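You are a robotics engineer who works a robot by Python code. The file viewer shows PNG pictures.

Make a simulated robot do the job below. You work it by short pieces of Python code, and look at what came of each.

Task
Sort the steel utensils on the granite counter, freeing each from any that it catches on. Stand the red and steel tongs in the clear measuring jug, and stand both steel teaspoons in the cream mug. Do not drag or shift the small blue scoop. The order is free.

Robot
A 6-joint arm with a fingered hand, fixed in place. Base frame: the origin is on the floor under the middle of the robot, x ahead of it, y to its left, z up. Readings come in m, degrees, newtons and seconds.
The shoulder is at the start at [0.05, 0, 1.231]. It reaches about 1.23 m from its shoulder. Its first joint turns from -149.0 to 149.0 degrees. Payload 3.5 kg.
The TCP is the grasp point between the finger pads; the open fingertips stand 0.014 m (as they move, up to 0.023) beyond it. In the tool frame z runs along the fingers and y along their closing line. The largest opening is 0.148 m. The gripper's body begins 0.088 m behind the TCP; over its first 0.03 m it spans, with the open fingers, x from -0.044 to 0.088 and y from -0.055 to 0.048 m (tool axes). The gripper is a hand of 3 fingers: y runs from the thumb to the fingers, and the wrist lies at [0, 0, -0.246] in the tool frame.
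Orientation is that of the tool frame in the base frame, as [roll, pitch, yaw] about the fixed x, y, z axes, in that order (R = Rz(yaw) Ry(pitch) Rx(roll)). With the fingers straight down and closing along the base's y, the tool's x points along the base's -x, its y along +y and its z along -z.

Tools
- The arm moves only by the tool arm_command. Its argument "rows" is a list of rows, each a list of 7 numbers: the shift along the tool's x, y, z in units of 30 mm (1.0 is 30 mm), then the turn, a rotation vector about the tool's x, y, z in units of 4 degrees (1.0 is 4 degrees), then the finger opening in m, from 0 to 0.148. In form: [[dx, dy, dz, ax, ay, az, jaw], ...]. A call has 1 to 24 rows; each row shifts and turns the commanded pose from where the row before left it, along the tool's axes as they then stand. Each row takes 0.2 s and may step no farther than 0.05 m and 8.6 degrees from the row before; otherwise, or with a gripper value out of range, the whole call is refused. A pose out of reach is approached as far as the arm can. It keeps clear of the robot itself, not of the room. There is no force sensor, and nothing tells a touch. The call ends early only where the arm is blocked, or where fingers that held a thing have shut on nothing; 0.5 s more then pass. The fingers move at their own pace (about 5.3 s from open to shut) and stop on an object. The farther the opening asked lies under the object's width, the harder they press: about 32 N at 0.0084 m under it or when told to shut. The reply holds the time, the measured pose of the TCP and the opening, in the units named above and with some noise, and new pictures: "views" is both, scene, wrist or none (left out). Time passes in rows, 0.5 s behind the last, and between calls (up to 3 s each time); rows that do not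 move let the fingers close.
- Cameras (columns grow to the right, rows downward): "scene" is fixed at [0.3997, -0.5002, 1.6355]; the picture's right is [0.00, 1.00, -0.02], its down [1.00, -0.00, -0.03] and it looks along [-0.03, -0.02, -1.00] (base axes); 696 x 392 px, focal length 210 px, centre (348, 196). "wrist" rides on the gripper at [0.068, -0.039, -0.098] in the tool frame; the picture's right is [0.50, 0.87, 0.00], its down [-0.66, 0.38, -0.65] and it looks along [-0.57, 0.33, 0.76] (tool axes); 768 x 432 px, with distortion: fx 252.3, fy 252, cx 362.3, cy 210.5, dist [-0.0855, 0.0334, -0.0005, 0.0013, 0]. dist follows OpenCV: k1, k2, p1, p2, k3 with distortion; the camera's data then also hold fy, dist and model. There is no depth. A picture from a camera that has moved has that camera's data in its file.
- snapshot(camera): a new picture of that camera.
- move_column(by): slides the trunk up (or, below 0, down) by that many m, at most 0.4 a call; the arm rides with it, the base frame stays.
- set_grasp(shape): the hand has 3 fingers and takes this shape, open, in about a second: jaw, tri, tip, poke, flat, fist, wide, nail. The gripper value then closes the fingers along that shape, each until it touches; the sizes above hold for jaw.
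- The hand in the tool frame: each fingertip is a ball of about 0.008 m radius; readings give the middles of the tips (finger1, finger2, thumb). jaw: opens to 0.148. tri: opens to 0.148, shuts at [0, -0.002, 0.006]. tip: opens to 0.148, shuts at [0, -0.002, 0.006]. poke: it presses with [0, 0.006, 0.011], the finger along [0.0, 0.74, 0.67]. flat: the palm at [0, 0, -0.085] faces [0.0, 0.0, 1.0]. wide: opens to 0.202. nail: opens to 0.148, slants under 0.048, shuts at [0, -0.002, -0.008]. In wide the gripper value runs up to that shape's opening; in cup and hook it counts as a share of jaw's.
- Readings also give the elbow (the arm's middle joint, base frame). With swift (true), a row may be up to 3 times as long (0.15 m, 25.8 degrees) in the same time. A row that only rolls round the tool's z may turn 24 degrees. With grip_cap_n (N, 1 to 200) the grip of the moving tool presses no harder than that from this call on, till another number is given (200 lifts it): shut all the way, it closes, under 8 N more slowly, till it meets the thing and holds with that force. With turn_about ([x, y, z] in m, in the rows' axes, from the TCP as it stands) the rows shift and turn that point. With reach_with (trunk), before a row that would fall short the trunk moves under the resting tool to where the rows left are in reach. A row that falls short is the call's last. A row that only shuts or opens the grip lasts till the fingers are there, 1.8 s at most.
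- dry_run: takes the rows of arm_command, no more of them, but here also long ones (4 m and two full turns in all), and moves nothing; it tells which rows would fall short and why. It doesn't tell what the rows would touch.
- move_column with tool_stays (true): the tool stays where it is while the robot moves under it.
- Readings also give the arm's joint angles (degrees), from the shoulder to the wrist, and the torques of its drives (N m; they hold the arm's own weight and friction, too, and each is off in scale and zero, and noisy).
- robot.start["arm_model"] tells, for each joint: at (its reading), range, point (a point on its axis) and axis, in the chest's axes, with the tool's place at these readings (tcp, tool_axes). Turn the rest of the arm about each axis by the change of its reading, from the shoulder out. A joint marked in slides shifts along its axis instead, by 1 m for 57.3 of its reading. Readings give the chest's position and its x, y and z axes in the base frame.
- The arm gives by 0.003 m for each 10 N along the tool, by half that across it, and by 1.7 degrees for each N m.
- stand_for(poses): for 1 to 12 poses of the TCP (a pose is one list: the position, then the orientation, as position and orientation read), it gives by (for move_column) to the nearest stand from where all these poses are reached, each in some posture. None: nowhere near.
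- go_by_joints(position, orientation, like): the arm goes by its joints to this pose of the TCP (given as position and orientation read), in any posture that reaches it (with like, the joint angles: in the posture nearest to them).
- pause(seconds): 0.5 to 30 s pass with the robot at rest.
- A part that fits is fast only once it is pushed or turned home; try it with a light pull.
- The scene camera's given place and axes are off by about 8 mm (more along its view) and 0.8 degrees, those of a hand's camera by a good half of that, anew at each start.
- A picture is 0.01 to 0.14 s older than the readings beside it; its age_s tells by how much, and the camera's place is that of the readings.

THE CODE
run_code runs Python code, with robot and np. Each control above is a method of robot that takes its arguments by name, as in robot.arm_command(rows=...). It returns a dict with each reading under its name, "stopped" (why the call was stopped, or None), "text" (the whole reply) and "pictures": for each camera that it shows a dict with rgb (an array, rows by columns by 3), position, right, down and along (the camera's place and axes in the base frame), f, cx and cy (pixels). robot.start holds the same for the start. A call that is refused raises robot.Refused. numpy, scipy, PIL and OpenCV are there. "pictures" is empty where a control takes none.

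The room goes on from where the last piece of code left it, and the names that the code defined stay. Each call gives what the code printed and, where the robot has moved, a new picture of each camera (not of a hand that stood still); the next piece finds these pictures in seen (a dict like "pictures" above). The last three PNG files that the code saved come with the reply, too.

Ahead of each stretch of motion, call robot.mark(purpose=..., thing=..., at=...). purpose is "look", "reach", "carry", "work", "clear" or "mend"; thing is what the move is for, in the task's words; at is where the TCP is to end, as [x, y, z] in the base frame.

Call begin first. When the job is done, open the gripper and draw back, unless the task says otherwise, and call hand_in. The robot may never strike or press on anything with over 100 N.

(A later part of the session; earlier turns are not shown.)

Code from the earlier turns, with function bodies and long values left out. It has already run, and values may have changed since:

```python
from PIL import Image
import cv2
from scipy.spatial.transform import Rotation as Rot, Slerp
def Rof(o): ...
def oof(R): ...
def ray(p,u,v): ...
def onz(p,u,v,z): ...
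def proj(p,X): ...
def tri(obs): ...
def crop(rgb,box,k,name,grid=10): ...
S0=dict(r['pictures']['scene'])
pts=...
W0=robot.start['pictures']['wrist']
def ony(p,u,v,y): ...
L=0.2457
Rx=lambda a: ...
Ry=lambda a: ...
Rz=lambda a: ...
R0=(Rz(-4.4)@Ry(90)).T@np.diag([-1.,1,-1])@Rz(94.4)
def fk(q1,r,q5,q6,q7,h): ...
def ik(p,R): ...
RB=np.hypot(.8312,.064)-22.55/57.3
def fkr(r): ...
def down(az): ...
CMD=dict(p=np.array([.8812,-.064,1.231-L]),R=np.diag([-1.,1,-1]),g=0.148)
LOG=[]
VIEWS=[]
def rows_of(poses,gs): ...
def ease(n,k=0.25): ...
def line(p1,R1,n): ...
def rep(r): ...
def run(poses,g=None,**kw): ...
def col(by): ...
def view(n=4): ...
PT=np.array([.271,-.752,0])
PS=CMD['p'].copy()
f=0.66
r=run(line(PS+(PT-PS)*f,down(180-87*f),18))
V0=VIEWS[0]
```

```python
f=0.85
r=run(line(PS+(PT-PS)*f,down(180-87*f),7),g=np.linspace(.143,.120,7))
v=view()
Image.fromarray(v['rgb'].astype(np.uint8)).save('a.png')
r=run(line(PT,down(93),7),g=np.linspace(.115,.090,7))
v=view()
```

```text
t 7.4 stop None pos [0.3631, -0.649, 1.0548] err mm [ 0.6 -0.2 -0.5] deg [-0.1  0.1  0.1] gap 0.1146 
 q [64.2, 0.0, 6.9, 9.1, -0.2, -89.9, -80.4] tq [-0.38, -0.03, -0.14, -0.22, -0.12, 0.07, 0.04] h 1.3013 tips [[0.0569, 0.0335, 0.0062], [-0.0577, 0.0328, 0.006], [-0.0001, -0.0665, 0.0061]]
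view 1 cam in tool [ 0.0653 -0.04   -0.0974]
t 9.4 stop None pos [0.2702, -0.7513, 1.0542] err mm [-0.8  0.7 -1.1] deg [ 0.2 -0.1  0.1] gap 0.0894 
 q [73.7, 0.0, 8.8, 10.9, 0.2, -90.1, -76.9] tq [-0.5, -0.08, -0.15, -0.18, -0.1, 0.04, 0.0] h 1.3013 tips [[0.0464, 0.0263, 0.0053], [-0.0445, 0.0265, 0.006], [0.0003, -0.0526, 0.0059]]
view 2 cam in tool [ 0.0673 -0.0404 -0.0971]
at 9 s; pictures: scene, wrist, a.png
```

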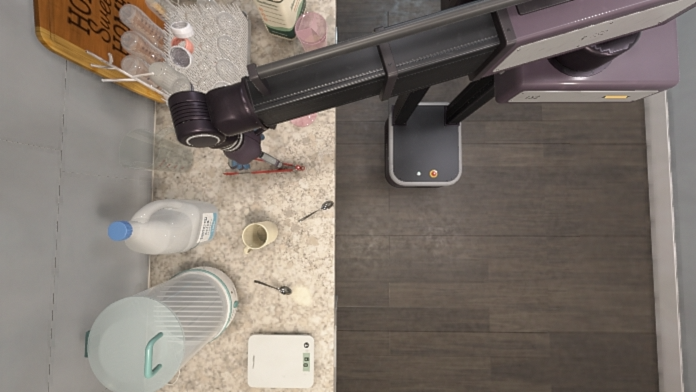

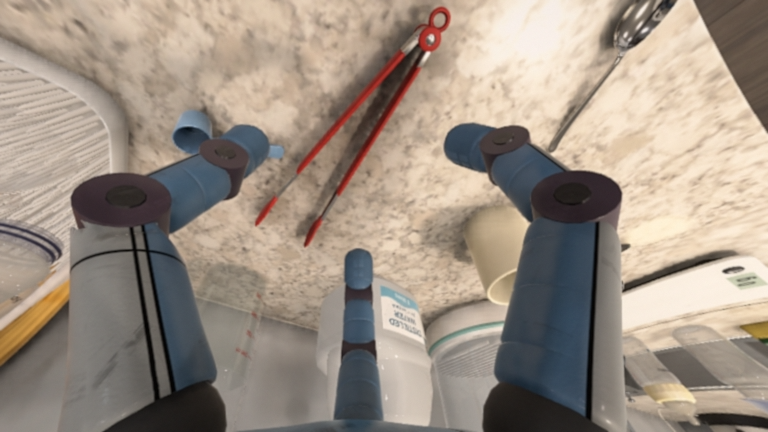

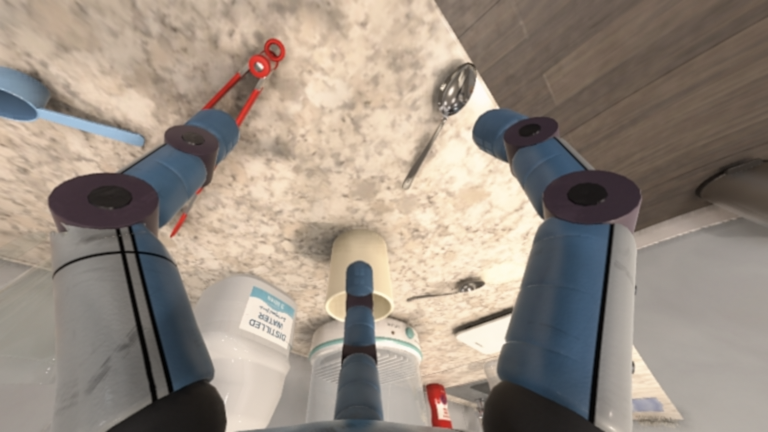

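```python
from scipy.optimize import least_squares
def camR(p):
    M=np.stack([p['right'],p['down'],p['along']],1);u,_,vt=np.linalg.svd(M);return u@vt
for v in VIEWS: print(v['cR'].T@camR(v))
def ortho(p,z,box,res):
    xs=np.arange(box[0],box[1],res);ys=np.arange(box[2],box[3],res)
    X,Y=np.meshgrid(xs,ys,indexing='ij');P=np.stack([X.ravel(),Y.ravel(),np.full(X.size,z)],1)
    uv=proj(p,P);d=P-p['position'];cz=d@p['along']/np.linalg.norm(d,axis=1);uv[cz<0.45]=-10
    uv=uv.reshape(*X.shape,2).astype(np.float32)
    im=cv2.remap(p['rgb'].astype(np.float32),uv[...,0],uv[...,1],cv2.INTER_CUBIC)
    return im,uv
box=(0.1,0.8,-1.1,-0.55)
os_=[ortho(p,0.90,box,0.001)[0] for p in [S0]+VIEWS]
Image.fromarray(np.clip(np.vstack([np.hstack(os_[:2]),np.hstack(os_[2:])]),0,255).astype(np.uint8)).save('a.png')
```

```text
[[ 0.5021 -0.6555 -0.5641]
 [ 0.8648  0.3774  0.3312]
 [-0.0042 -0.6541  0.7564]]
[[ 0.5021 -0.6536 -0.5663]
 [ 0.8648  0.3818  0.326 ]
 [ 0.0031 -0.6534  0.757 ]]
[[ 0.5023 -0.6561 -0.5633]
 [ 0.8647  0.3779  0.3309]
 [-0.0042 -0.6533  0.7571]]
at 9 s; pictures: a.png
```

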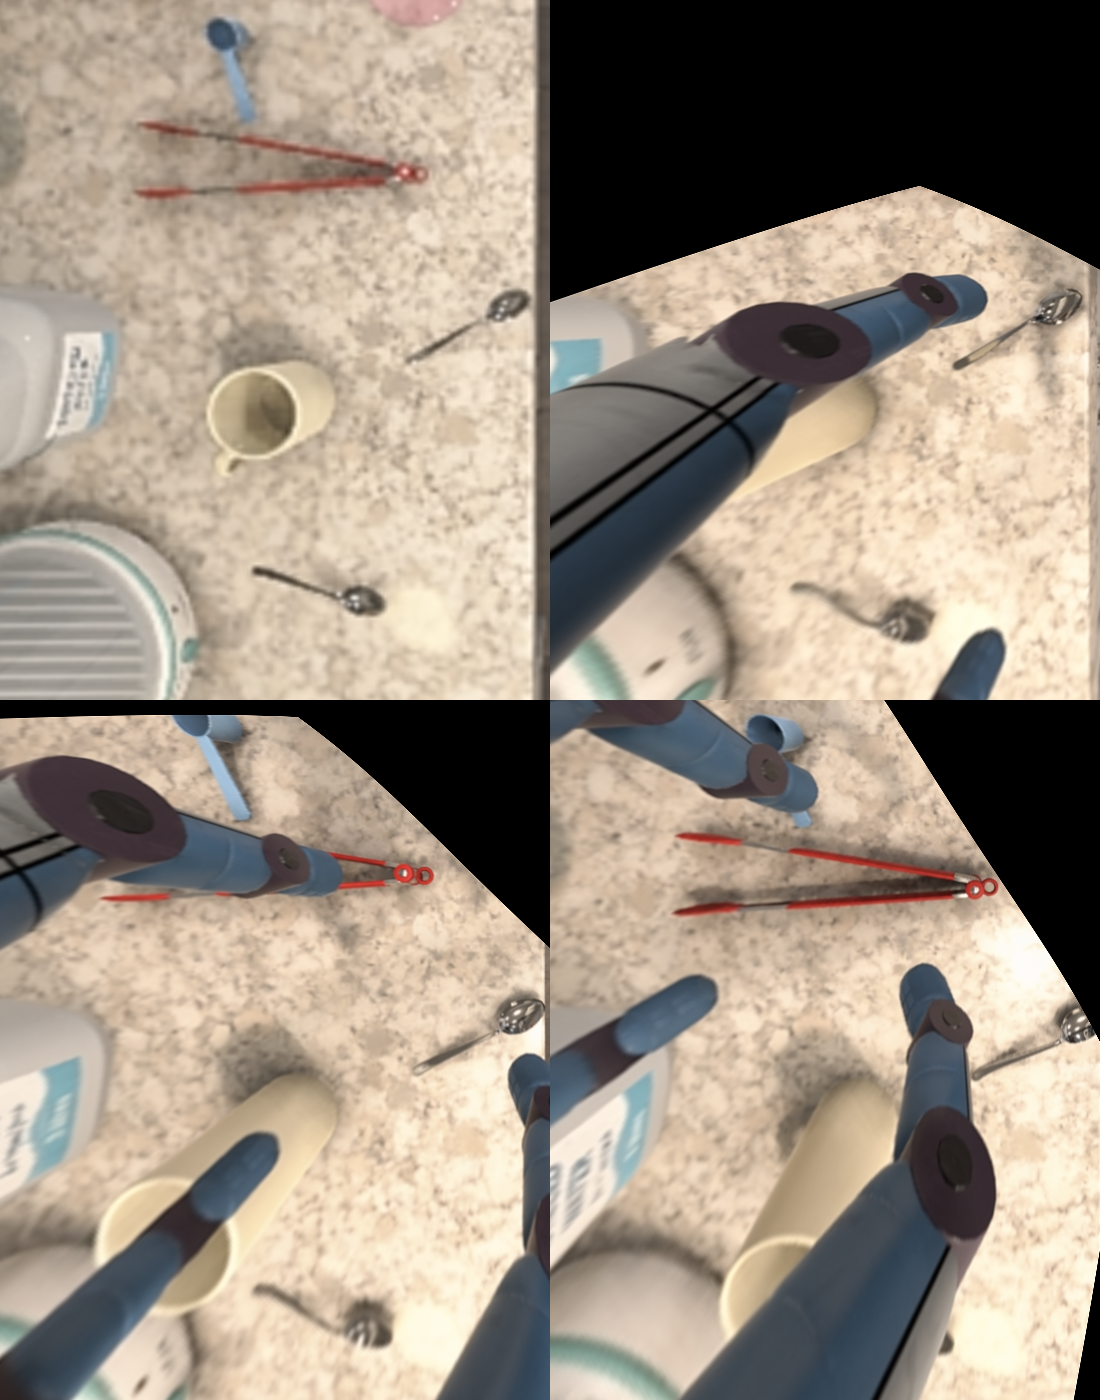

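```python
def hp(im):
    g=cv2.cvtColor(im,cv2.COLOR_RGB2GRAY);g=np.log(np.maximum(g,1)+10)
    return cv2.GaussianBlur(g,(0,0),1.5)-cv2.GaussianBlur(g,(0,0),7)
def gmask(im):
    r,g,b=im[...,0],im[...,1],im[...,2]
    return (r>110)&(r>b+12)&(r<g*1.25)&(r>g+4)
def match(pa,pb,z,box=(0.05,0.85,-1.2,-0.57),res=0.001,h=18,sr=14,step=22,thr=0.72):
    A,ua=ortho(pa,z,box,res);B,ub=ortho(pb,z,box,res);a,b=hp(A),hp(B);ma,mb=gmask(A),gmask(B);out=[]
    for i in range(h+sr,a.shape[0]-h-sr,step):
        for j in range(h+sr,a.shape[1]-h-sr,step):
            if ma[i-h-4:i+h+5,j-h-4:j+h+5].mean()<.995 or mb[i-h-4:i+h+5,j-h-4:j+h+5].mean()<.995:continue
            c=cv2.matchTemplate(b[i-h-sr:i+h+sr+1,j-h-sr:j+h+sr+1],a[i-h:i+h+1,j-h:j+h+1],cv2.TM_CCOEFF_NORMED)
            k,l=np.unravel_index(c.argmax(),c.shape)
            if c[k,l]<thr or min(k,l)==0 or max(k,l)==2*sr:continue
            dk=.5*(c[k-1,l]-c[k+1,l])/(c[k-1,l]-2*c[k,l]+c[k+1,l]);dl=.5*(c[k,l-1]-c[k,l+1])/(c[k,l-1]-2*c[k,l]+c[k,l+1])
            Pb=[box[0]+(i+k-sr+dk)*res,box[2]+(j+l-sr+dl)*res,z]
            out.append([*ua[i,j],*proj(pb,Pb)[0]])
    return np.array(out).reshape(-1,4)
def adj(p,d):
    R=camR(p);q=dict(p);q['position']=np.array(p['position'])+R@d[:3];R=R@Rot.from_rotvec(d[3:6]).as_matrix()
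    q['right'],q['down'],q['along']=R[:,0],R[:,1],R[:,2];return q
def norm_xy(p,uv):
    if 'dist' in p:
        K=np.array([[p['f'],0,p['cx']],[0,p['fy'],p['cy']],[0,0,1.]])
        xy=cv2.undistortPointsIter(np.ascontiguousarray(uv,float).reshape(-1,1,2),K,np.array(p['dist']),None,None,(3,100,1e-9))[:,0]
    else: xy=(uv-[p['cx'],p['cy']])/p['f']
    return np.c_[xy,np.ones(len(xy))]
M={}
cams={'s':S0,**{i:v for i,v in enumerate(VIEWS)}}
for a,b in [('s',0),('s',1),('s',2),(0,1),(1,2),(0,2)]:
    M[a,b]=match(cams[a],cams[b],0.90);print(a,b,len(M[a,b]))
EXTRA=[]
def bundle(ids):
    n=len(ids);raw={'s':S0,**{i:VIEWS[i] for i in ids}}
    N={k:norm_xy(raw[k[1]],m[:,2:]) for k,m in M.items() if len(m) and k[0] in raw and k[1] in raw}
    sig=np.r_[[.006,.006,.012],[np.radians(.6)]*3,[.003,.003,.006],[np.radians(.4)]*3,.05,np.tile([.0005]*3+[np.radians(.1)]*3,n)]
    def build(x):
        x=x*sig;c={'s':adj(S0,x[:6])}
        for k,i in enumerate(ids):c[i]=adj(VIEWS[i],x[6:12]+x[13+6*k:19+6*k])
        return c,0.9+x[12]
    def res(x):
        c,z=build(x);o=[]
        for (a,b),nb in N.items():
            d=nb@camR(c[b]).T;P=c[b]['position']+d*((z-c[b]['position'][2])/d[:,2])[:,None]
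            e=(proj(c[a],P)-M[a,b][:,:2]).ravel()/(0.3 if a=='s' else .5)
            o.append(np.sign(e)*np.sqrt(4*np.log1p(e*e/4)))
        for fn in EXTRA:o.append(fn(c,z))
        return np.r_[np.concatenate(o),x]
    s_=least_squares(res,np.zeros(len(sig)));sd=np.sqrt(np.diag(np.linalg.inv(s_.jac.T@s_.jac)))*sig;x=s_.x*sig
    print('rms',np.sqrt(np.mean(s_.fun**2)),'z',.9+x[12],'+-',sd[12]);print('scene',x[:3],np.degrees(x[3:6]),sd[:3]);print('wrist',x[6:9],np.degrees(x[9:12]),sd[6:9])
    print('views',np.abs(s_.x[13:]).reshape(-1,6).max(1))
    c,z=build(s_.x);return c,z,x
C,ZC,XC=bundle([0,1,2])
V2=VIEWS[2]
crop(V2['rgb'],(230,0,480,260),5,'a.png',10)
crop(VIEWS[1]['rgb'],(150,20,310,250),5,'b.png',10)
crop((V2['rgb']-110)*2.5+110,(170,240,320,432),6,'c.png',10)
```

```text
s 0 78
s 1 152
s 2 107
0 1 132
1 2 87
0 2 0
rms 0.3988064273306113 z 0.9174521502833791 +- 0.005520939235786626
scene [ 0.0043  0.0044 -0.0064] [ 0.3118  0.5253 -0.0697] [0.0028 0.0035 0.0041]
wrist [ 0.0003 -0.0009 -0.002 ] [-0.1573  0.1713  0.3659] [0.0021 0.0027 0.005 ]
views [0.8114 1.5947 0.8417]
at 9 s; pictures: a.png, b.png, c.png
```

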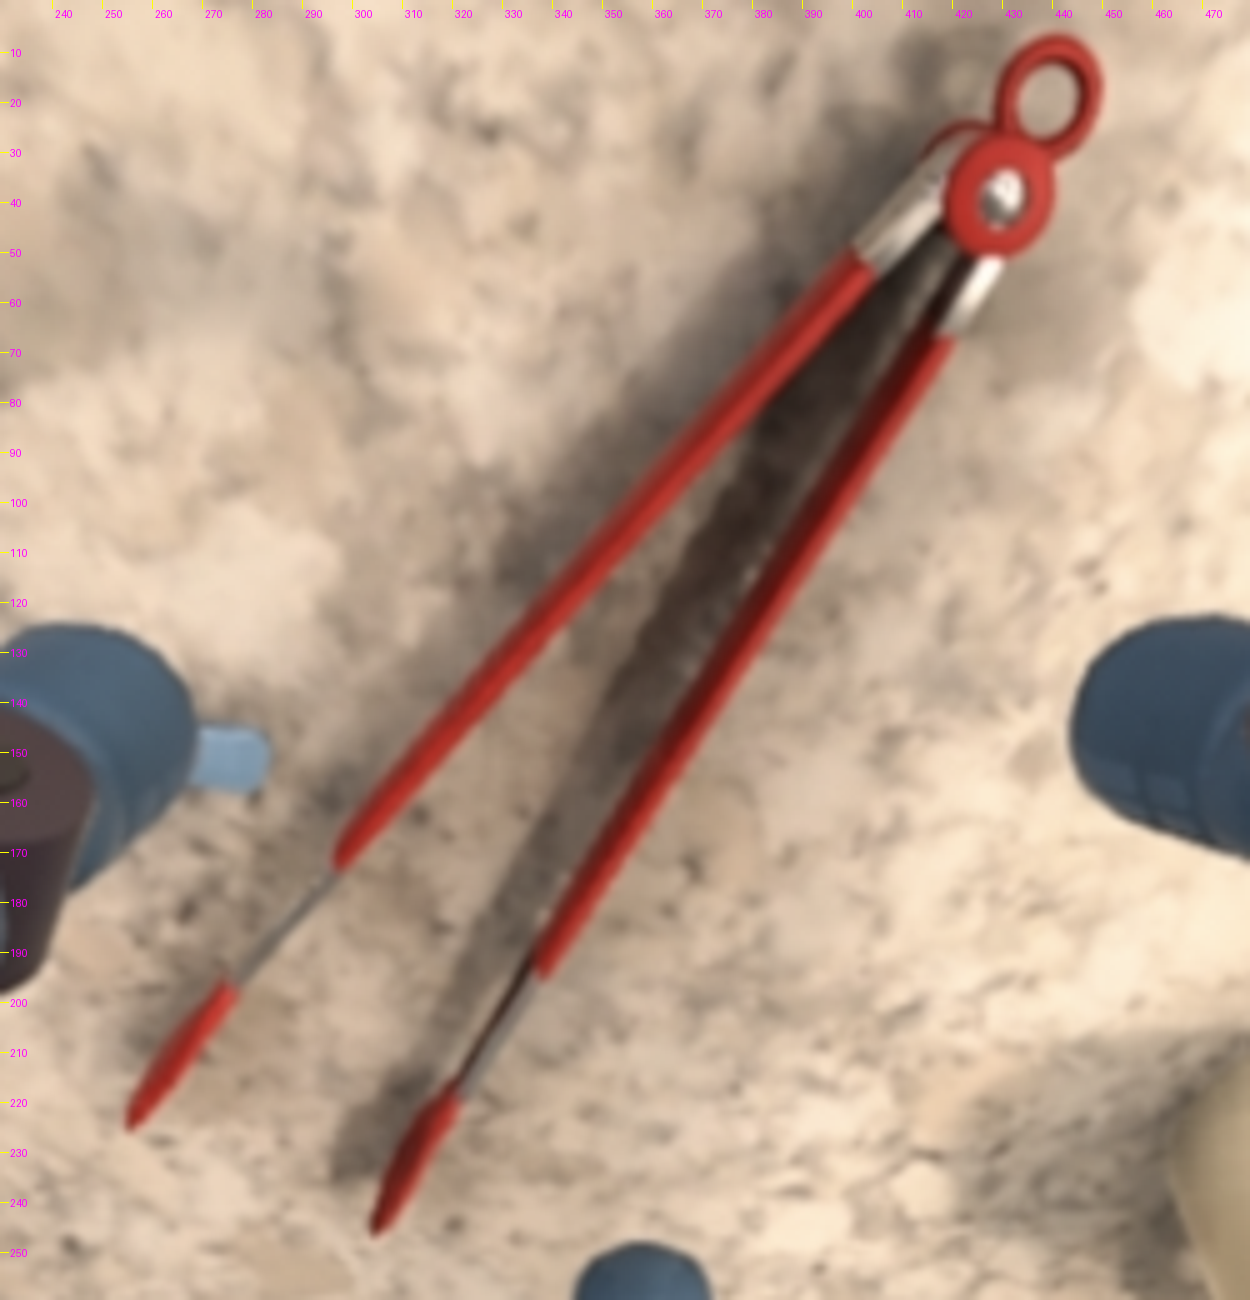

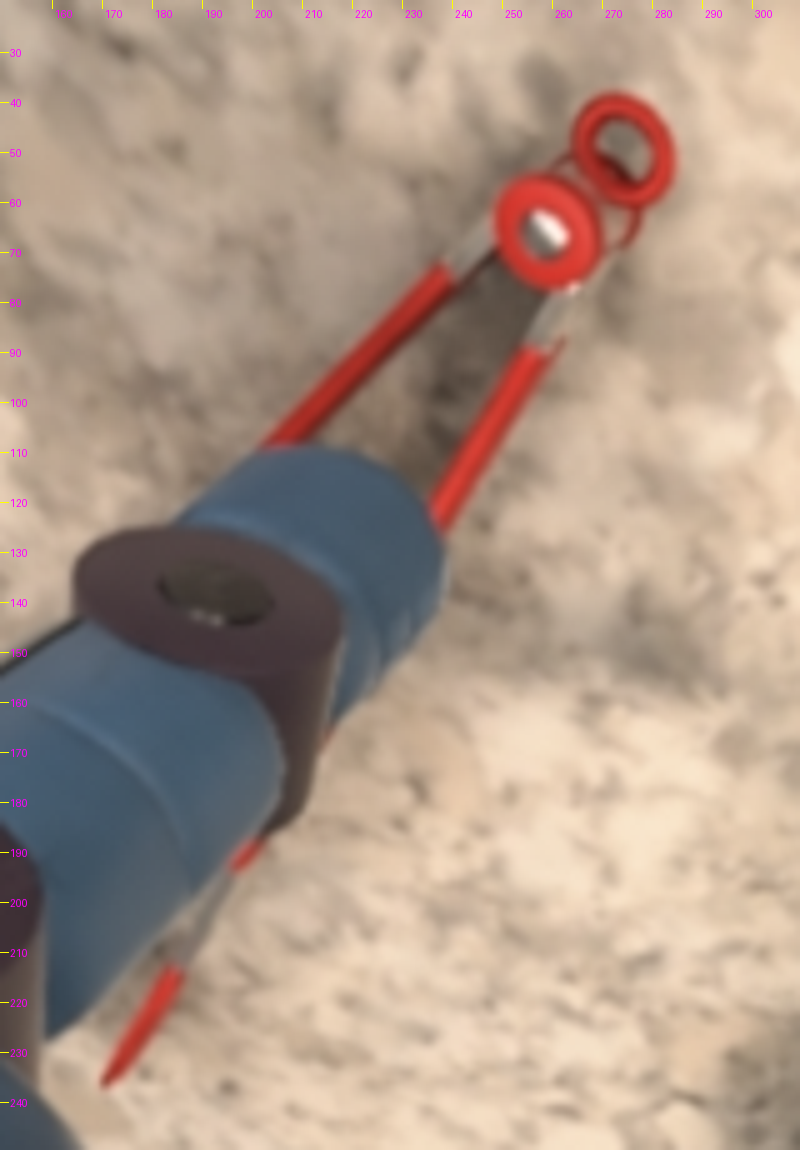

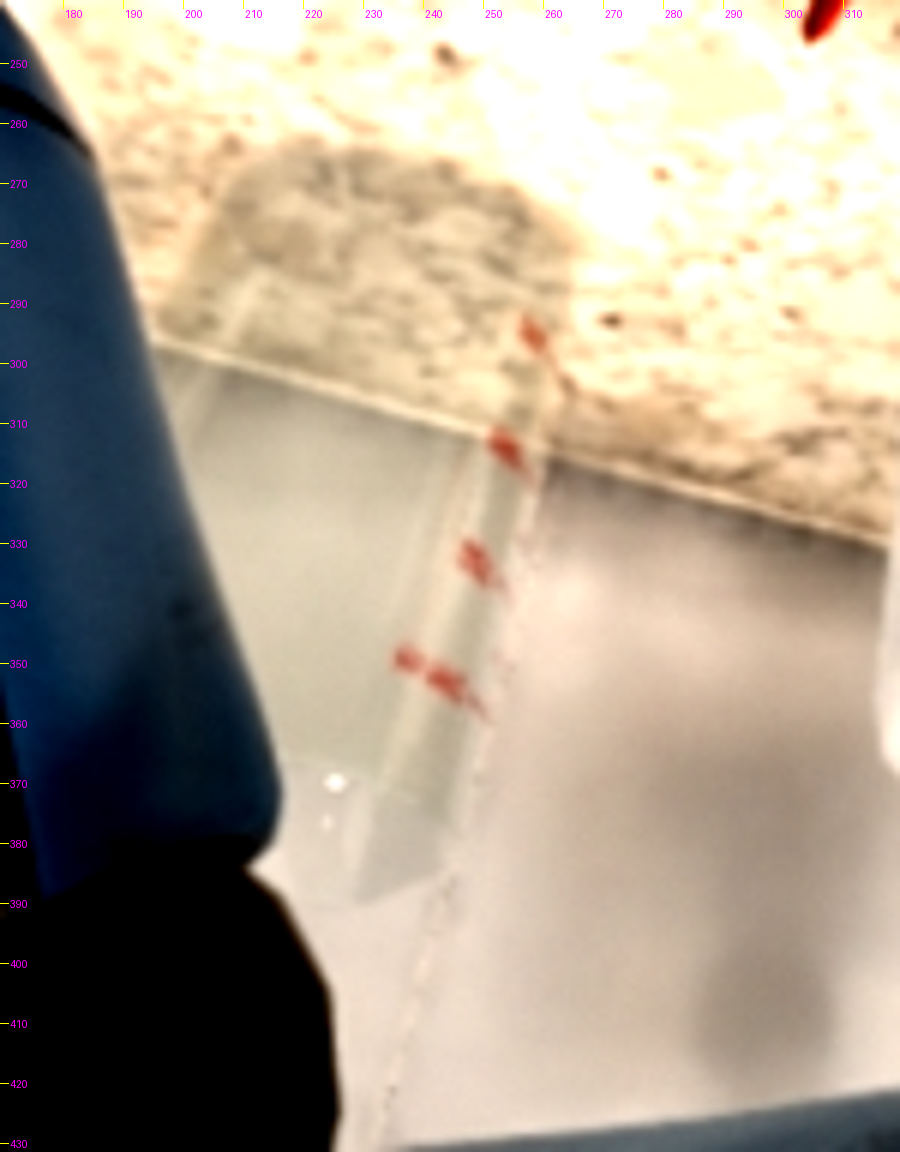

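```python
for a,b in [('s',0),('s',1),('s',2),(0,1),(1,2),(0,2)]:
    M[a,b]=match(C[a],C[b],ZC,sr=6);print(a,b,len(M[a,b]))
C,ZC,XC=bundle([0,1,2])
S=C['s']
T={}
T['rivet']=tri([(S,297.9,167),(C[1],258.7,66),(C[2],430,39)])
T['ring']=tri([(S,302.2,167.6),(C[1],274.3,49.5),(C[2],439.2,19)])
T['tip2']=tri([(S,222.5,173),(C[1],170,237),(C[2],304.3,246.5)])
T['tip1']=tri([(S,223.7,154),(C[2],255.3,225.5)])
T['pad1a']=tri([(C[1],238,73.5),(C[2],402.5,52.5)])
T['pad2a']=tri([(C[1],257,89),(C[2],419,67)])
T['pad1b']=tri([(S,251.5,157.8),(C[2],297,173.5)])
T['pad2b']=tri([(S,250.7,172.2),(C[2],338,195),(C[1],196.5,193.5)])
T['scoop']=tri([(S,254.3,153.5),(C[2],283.5,152),(C[1],145,141)])
T['sAh']=tri([(C[0],224.3,168.5),(C[1],404.5,190),(C[2],550,152)])
T['sAb']=tri([(C[0],260,42),(C[1],472,63)])
for k,v in T.items():print(k,*v)
from PIL import ImageDraw
def overlay(p,curves,box,k,name,gain=1,mid=110):
    im=crop((p['rgb']-mid)*gain+mid,box,k,name,10 if k>3 else 50);d=ImageDraw.Draw(im)
    for X in curves:
        uv=(proj(p,X)-box[:2]+.5)*k
        for u,v in uv:d.ellipse([u-1,v-1,u+1,v+1],fill=(0,255,0))
    im.save(name)
def ball(p,c,r):
    d=c-p['position'];d/=np.linalg.norm(d);a=np.cross(d,[0,0,1]);a/=np.linalg.norm(a);b=np.cross(d,a);t=np.linspace(0,6.28,40)[:,None]
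    return c+r*(np.cos(t)*a+np.sin(t)*b)
def tipsw(v):
    r=v['r'];return np.array(r['position'])+np.array(r['fingertips'])@Rof(r['orientation']).T
overlay(C[2],[ball(C[2],c,.008) for c in tipsw(V2)],(180,100,560,320),3,'a.png')
overlay(C[0],[ball(C[0],c,.008) for c in tipsw(V0)],(120,70,600,320),3,'b.png')
```

```text
s 0 127
s 1 215
s 2 164
0 1 120
1 2 82
0 2 29
rms 0.3452587075869433 z 0.9174371947988491 +- 0.0054950014786060465
scene [ 0.0038  0.0039 -0.0068] [ 0.2615  0.582  -0.0691] [0.0027 0.0034 0.0041]
wrist [ 0.0005 -0.0009 -0.0021] [-0.1662  0.1803  0.383 ] [0.0021 0.0027 0.005 ]
views [0.7982 1.5419 0.7726]
rivet [ 0.2792 -0.6753  0.945 ] [array([-0.4, -0. ]), array([ 0.9, -0.5]), array([ 0.3, -1. ])]
ring [ 0.2795 -0.6623  0.9332] [array([-0. ,  0.1]), array([-0.3, -0.2]), array([ 0. , -0.1])]
tip2 [ 0.2988 -0.9301  0.9416] [array([0.1, 0. ]), array([ 0. , -0.2]), array([-0.2,  0.3])]
tip1 [ 0.2336 -0.9287  0.9399] [array([0., 0.]), array([-0.1,  0. ])]
pad1a [ 0.2694 -0.6936  0.9409] [array([-0.1, -0.3]), array([0.1, 0.3])]
pad2a [ 0.2864 -0.6943  0.9389] [array([0. , 0.1]), array([-0. , -0.1])]
pad1b [ 0.247  -0.8328  0.9413] [array([-0., -0.]), array([ 0., -0.])]
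pad2b [ 0.2954 -0.8354  0.94  ] [array([-0.1, -0.1]), array([0.2, 0.2]), array([ 0.2, -0.2])]
scoop [ 0.2262 -0.8348  0.9152] [array([0.3, 0.1]), array([-0.7,  0.5]), array([0.3, 0.2])]
sAh [ 0.4625 -0.6781  0.9202] [array([0. , 0.2]), array([-0.1, -0.5]), array([0.2, 0.4])]
sAb [ 0.3921 -0.5583  0.9348] [array([-0. ,  0.6]), array([ 0.1, -0.5])]
at 9 s; pictures: a.png, b.png
```

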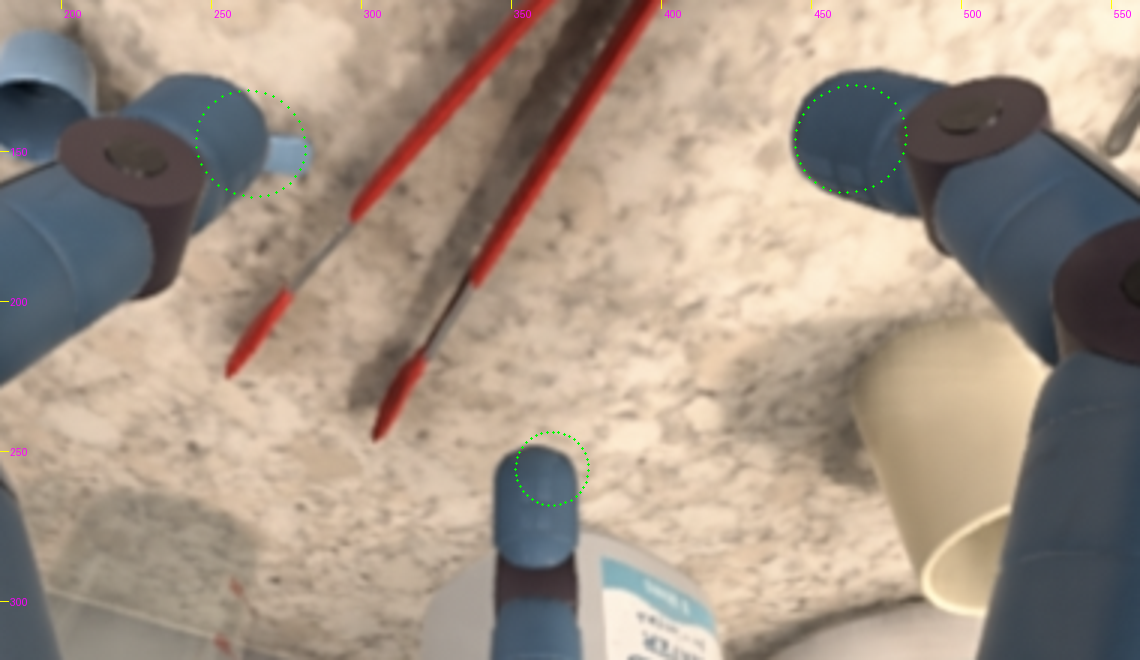

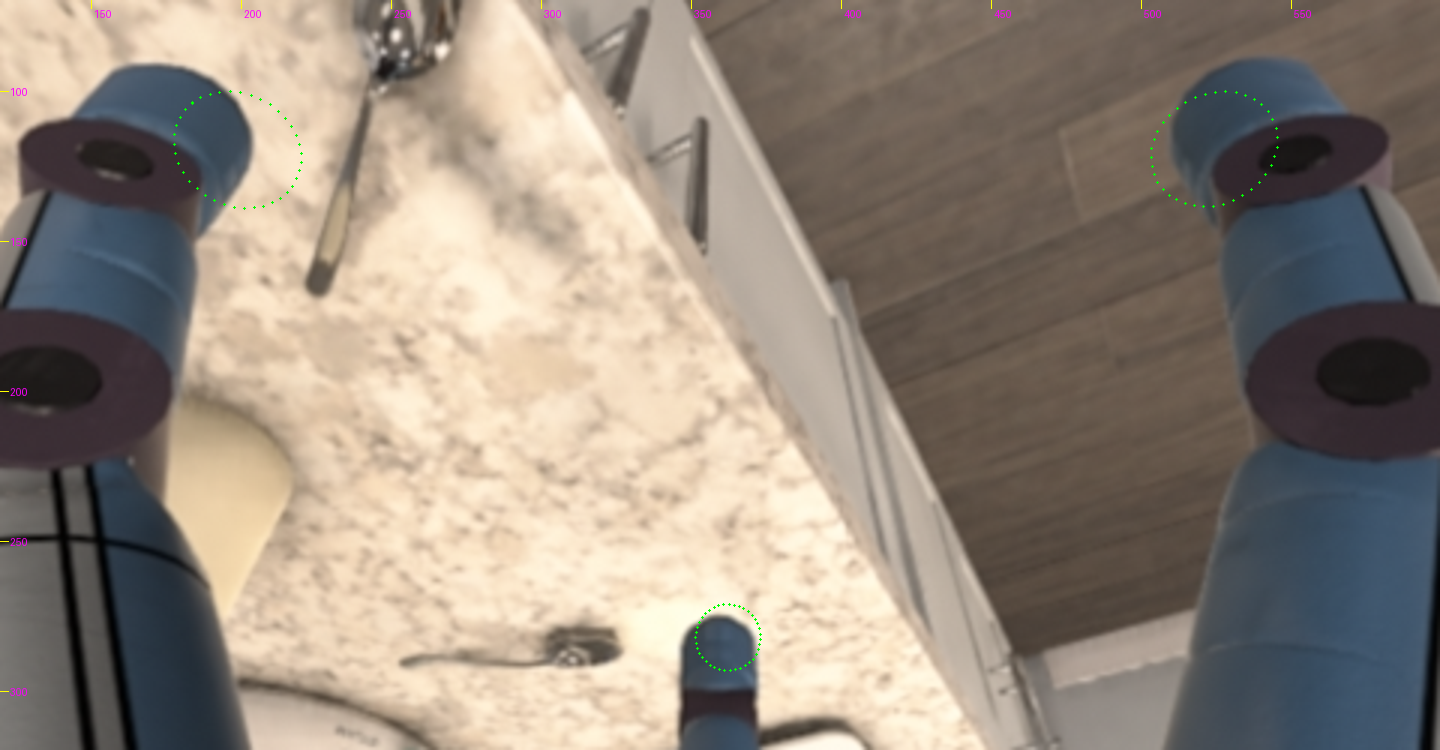

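```python
def ex_lat(c,z):
    d=camR(VIEWS[0]).T@(c[0]['position']-VIEWS[0]['position']);return np.array([(d[0]-.002)/.0005])
EXTRA[:]=[ex_lat]
C,ZC,XC=bundle([0,1,2]);S=C['s']
def circ(c,r,z,n=60):
    t=np.linspace(0,2*np.pi,n);return np.c_[c[0]+r*np.cos(t),c[1]+r*np.sin(t),np.full(n,z)]
def fitc(obs,x0,zfix=None):
    def res(x):
        z=x[3] if zfix is None else zfix
        return [np.hypot(*(onz(p,u,v,z)[:2]-x[:2]))-x[2] for p,u,v in obs]
    s_=least_squares(res,x0);print(s_.x,(s_.fun*1e3).round(1));return s_.x
jb=fitc([(S,193,158),(S,191,166),(S,187,171),(S,190,149),(C[2],208,269),(C[2],220,263),(C[2],240,266),(C[2],255,271.5),(C[2],265,281)],[.24,-1.1,.045],ZC)
jr=fitc([(S,119,150),(S,122,139),(S,130,131),(S,140,128),(S,150,130),(C[2],217,366),(C[2],232,370),(C[2],244,375),(C[2],222,390)],[.24,-1.1,.055,1.06])
mr=fitc([(S,241.3,235.5),(S,268,235.5),(S,254.7,222),(S,254.7,248.7),(C[1],325.5,306),(C[1],393.5,303),(C[2],486.5,292),(C[2],500,304)],[.5,-.8,.04,1.01])
cv_=[circ(jb,jb[2],ZC),circ(jr,jr[2],jr[3]),circ(mr,mr[2],mr[3]),circ(mr,mr[2],ZC)]
overlay(S,cv_,(110,115,290,260),7,'a.png',2,130)
overlay(C[2],cv_,(170,190,540,432),4,'b.png',1.8,130)
overlay(C[1],cv_,(300,210,500,340),6,'c.png',1.5,150)
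```

```text
rms 0.34589122160465974 z 0.9173734773348081 +- 0.005494568112176033
scene [ 0.0054  0.0048 -0.0071] [ 0.2524  0.5827 -0.2293] [0.0021 0.0033 0.0041]
wrist [ 0.0022 -0.0009 -0.0021] [-0.1661  0.2848  0.266 ] [0.0007 0.0027 0.005 ]
views [0.6467 1.5089 0.7385]
[ 0.249  -1.1014  0.0504] [ 1.1  0.6  1.6  3.5 -1.5 -0.  -3.4 -1.2 -0.7]
[ 0.2513 -1.0902  0.0603  1.0632] [-0.   0.1  0.   0.   0.2 -0.9  0.1  0.8 -0.3]
[ 0.4992 -0.7825  0.0396  1.0123] [ 1.   0.2  0.5 -0.3 -1.3 -0.1  0.1 -0.2]
at 9 s; pictures: a.png, b.png, c.png
```

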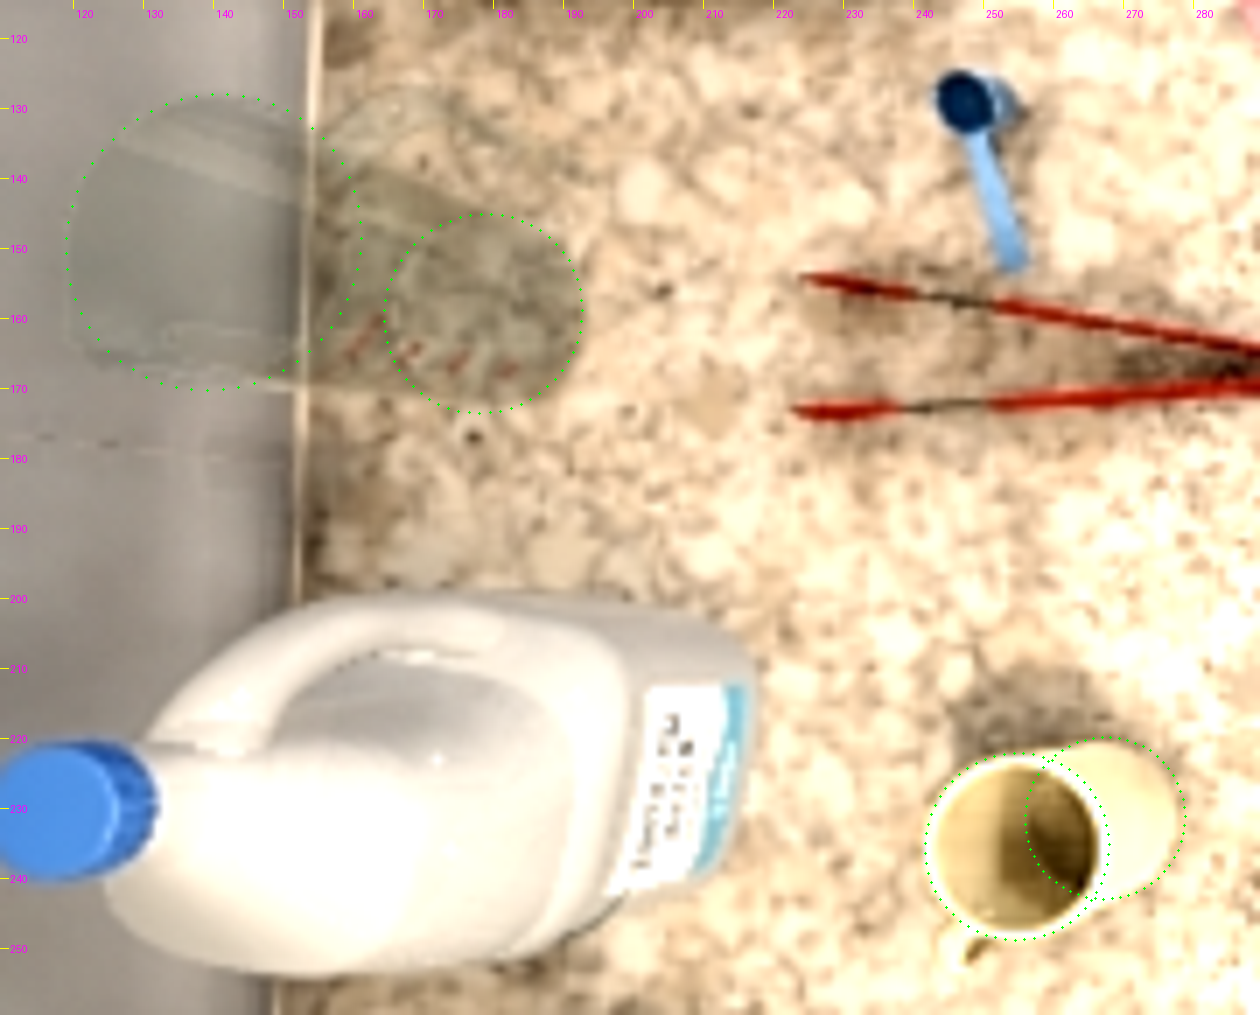

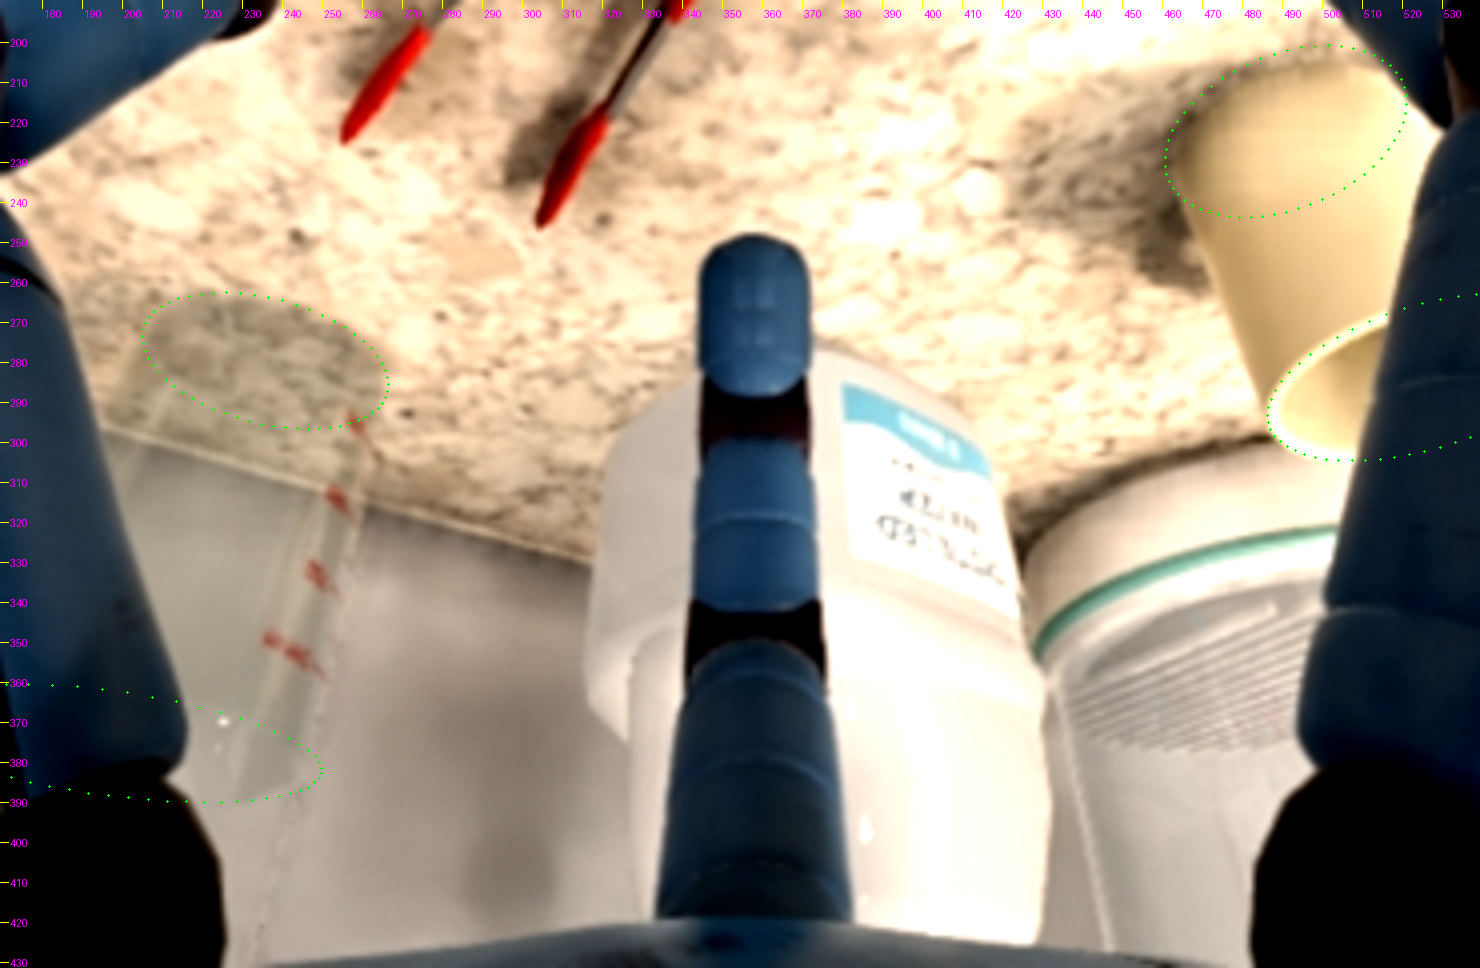

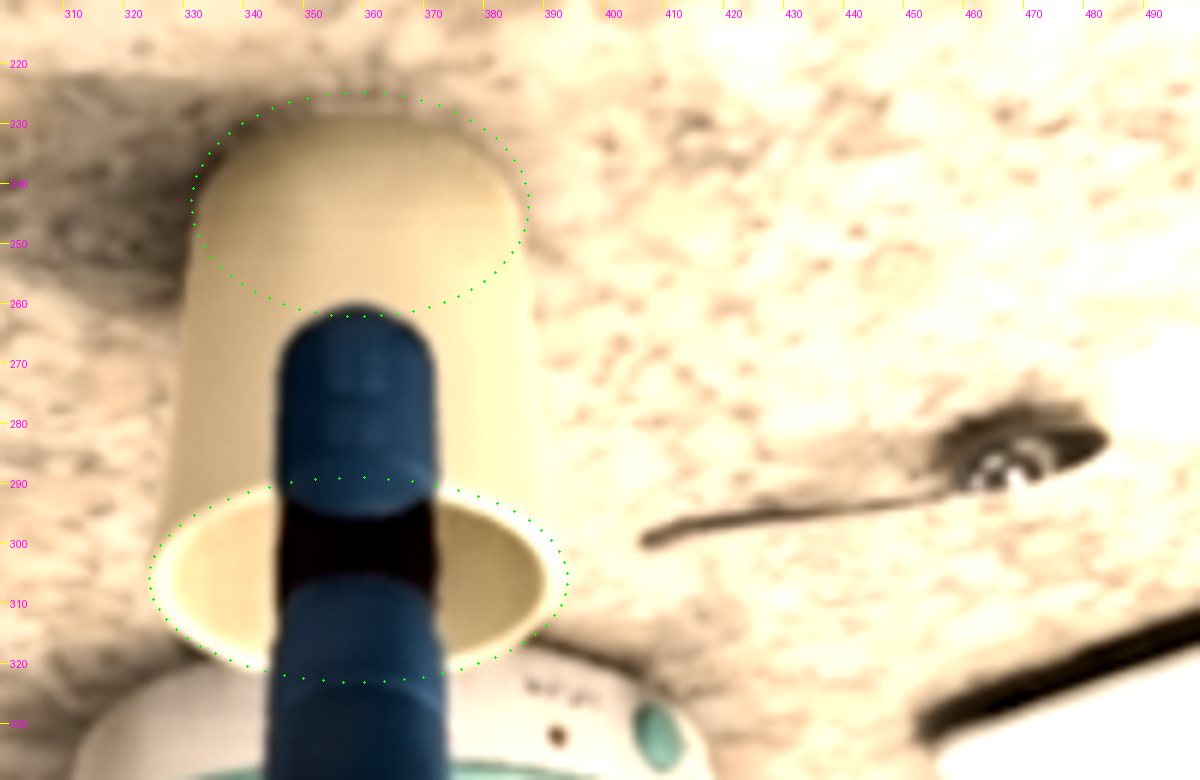

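```python
TO=dict(rivet=[('s',297.9,167),(1,258.7,66),(2,430,39)],ring=[('s',302.2,167.6),(1,274.3,49.5),(2,439.2,19)],tip2=[('s',222.5,173),(1,170,237),(2,304.3,246.5)],tip1=[('s',223.7,154),(2,255.3,225.5)],pad1a=[(1,238,73.5),(2,402.5,52.5)],pad2a=[(1,257,89),(2,419,67)],pad1b=[('s',251.5,157.8),(2,297,173.5)],pad2b=[('s',250.7,172.2),(2,338,195),(1,196.5,193.5)])
def tric(o):return tri([(C[k],u,v) for k,u,v in o])
T={k:tric(o)[0] for k,o in TO.items()};print(T)
y=-0.732
x2=np.interp(-y,[-T['pad2a'][1],-T['pad2b'][1]],[T['pad2a'][0],T['pad2b'][0]])+.0028
x1=np.interp(-y,[-T['pad1a'][1],-T['pad1b'][1]],[T['pad1a'][0],T['pad1b'][0]])-.0028
rho=(x2-x1+.016)/1.5;PG=np.array([x2-(rho/2-.008),y,0.9385]);print(x1,x2,rho,PG)
robot.mark(purpose='reach',thing='red and steel tongs',at=PG.tolist())
r=run(line(PG,down(93.6),3),g=0.086)
col(PG[2]-CMD['p'][2])
v=view()
```

```text
{'rivet': array([ 0.2806, -0.6741,  0.9449]), 'ring': array([ 0.2809, -0.6611,  0.9331]), 'tip2': array([ 0.3009, -0.9289,  0.9415]), 'tip1': array([ 0.2358, -0.9277,  0.9399]), 'pad1a': array([ 0.2709, -0.6924,  0.9409]), 'pad2a': array([ 0.2879, -0.6931,  0.9389]), 'pad1b': array([ 0.2489, -0.8317,  0.9413]), 'pad2b': array([ 0.2973, -0.8343,  0.9399])}
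0.26183755514846263 0.29329065639813756 0.03163540083311662 [ 0.2855 -0.732   0.9385]
t 10.5 stop None pos [0.2847, -0.7318, 1.0554] err mm [-0.8  0.2  0.1] deg [ 0.1 -0.2  0.1] gap 0.0852 
 q [72.2, 0.0, 8.3, 10.5, 0.1, -90.0, -75.9] tq [-0.38, -0.03, -0.06, -0.19, 0.0, -0.06, -0.04] h 1.3013 tips [[0.0439, 0.0257, 0.0064], [-0.0445, 0.0256, 0.0054], [0.0001, -0.0506, 0.0061]]
t 12.3 stop None pos [0.284, -0.7309, 0.939] err mm [-1.5  1.1  0.5] deg [ 0.1 -0.2  0.1] gap 0.0852 
 q [72.2, 0.0, 8.4, 10.5, 0.1, -90.1, -75.9] tq [0.2, 0.01, 0.1, 0.15, -0.01, -0.03, 0.0] h 1.1844 tips [[0.0439, 0.0257, 0.0064], [-0.0445, 0.0256, 0.0054], [0.0001, -0.0506, 0.0061]]
view 3 cam in tool [ 0.0668 -0.0399 -0.0988]
at 12 s; pictures: scene, wrist
```

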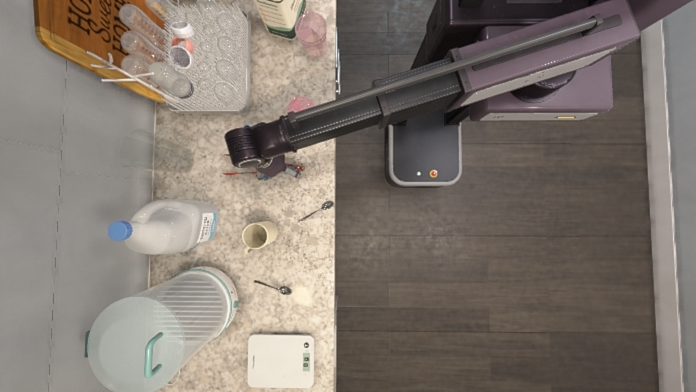

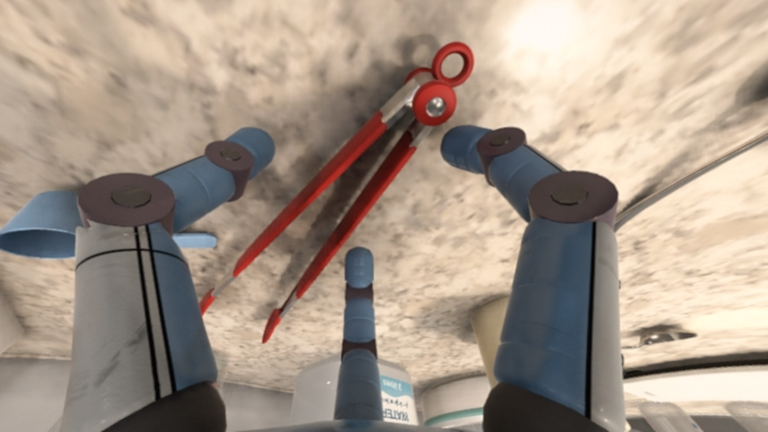

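```python
def stay(n):return [(CMD['p'].copy(),CMD['R'].copy())]*n
r=run(stay(1),g=0.0,grip_cap_n=20)
print(r['text'])
v=view()
```

```text
t 16.9 stop None pos [0.2838, -0.7309, 0.9395] err mm [-1.7  1.1  1. ] deg [0.1 0.  0. ] gap 0.0249 
 q [72.2, 0.0, 8.4, 10.5, 0.1, -90.1, -75.9] tq [-0.17, -0.03, 0.19, 0.29, 0.0, 0.02, -0.04] h 1.1848 tips [[0.0116, 0.0049, 0.0016], [0.0016, 0.0037, 0.0025], [0.0007, -0.0209, 0.0041]]
t: 16.9
position: [0.2838, -0.7309, 0.9395]
orientation: [180.0, -0.1, 93.6]
finger_gap: 0.0249
shape: jaw
fingertips: [[0.0116, 0.0049, 0.0016], [0.0016, 0.0037, 0.0025], [0.0007, -0.0209, 0.0041]]
joint angles: [72.2, 0.0, 8.4, 10.5, 0.1, -90.1, -75.9]
joint torques: [-0.17, -0.03, 0.19, 0.29, 0.0, 0.02, -0.04]
elbow: [0.2548, -0.6323, 1.1824]
joints allow a turn about the tool's z of: [240.0, -90.0]
trunk travel left (down, up): [-0.699, 0.271]
chest position: [-0.0002, 0.0005, 1.1848]
chest axes: [[1.0, -0.0001, 0.0], [0.0001, 1.0, 0.0001], [0.0, -0.0001, 1.0]]
view 4 cam in tool [ 0.0668 -0.04   -0.0992]
at 17 s; pictures: scene, wrist
```

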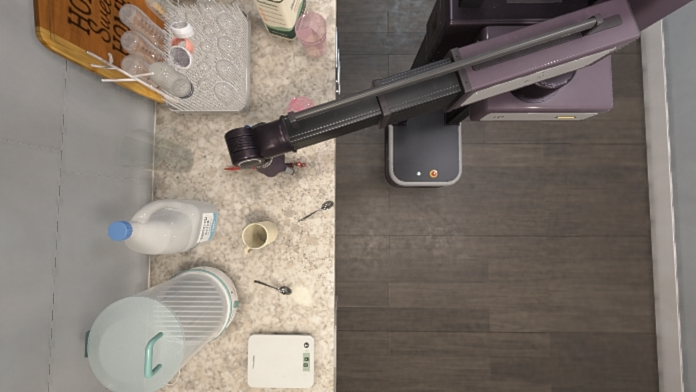

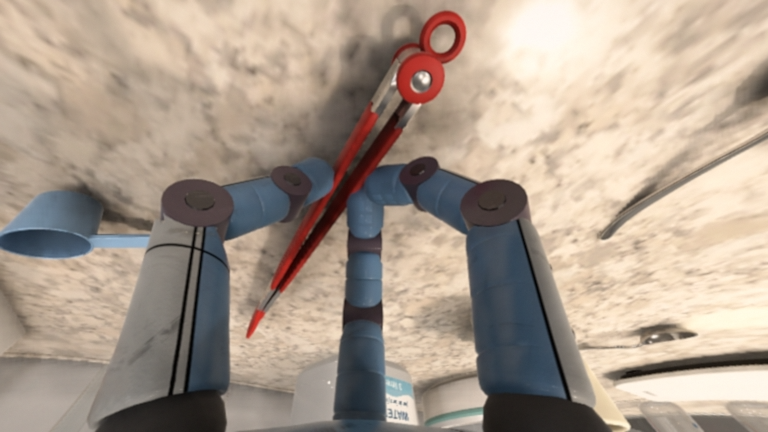

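```python
robot.mark(purpose='carry',thing='red and steel tongs',at=[.251,-1.093,1.12])
col(0.115)
v=view()
crop(VIEWS[4]['rgb'],(220,0,500,350),3,'a.png',20)
crop(v['rgb'],(220,0,500,350),3,'b.png',20)
```

```text
t 18.6 stop None pos [0.2842, -0.7325, 1.053] err mm [-1.3 -0.5 -0.5] deg [ 0.2 -0.1 -0. ] gap 0.0186 
 q [72.3, 0.0, 8.4, 10.5, 0.1, -90.2, -76.0] tq [0.12, -0.04, 0.47, 0.31, -0.04, 0.06, 0.01] h 1.2995 tips [[0.0129, 0.0044, 0.0023], [0.0028, 0.0032, 0.0034], [-0.0002, -0.0204, 0.0047]]
view 5 cam in tool [ 0.0666 -0.0394 -0.0985]
at 19 s; pictures: scene, wrist, a.png, b.png
```

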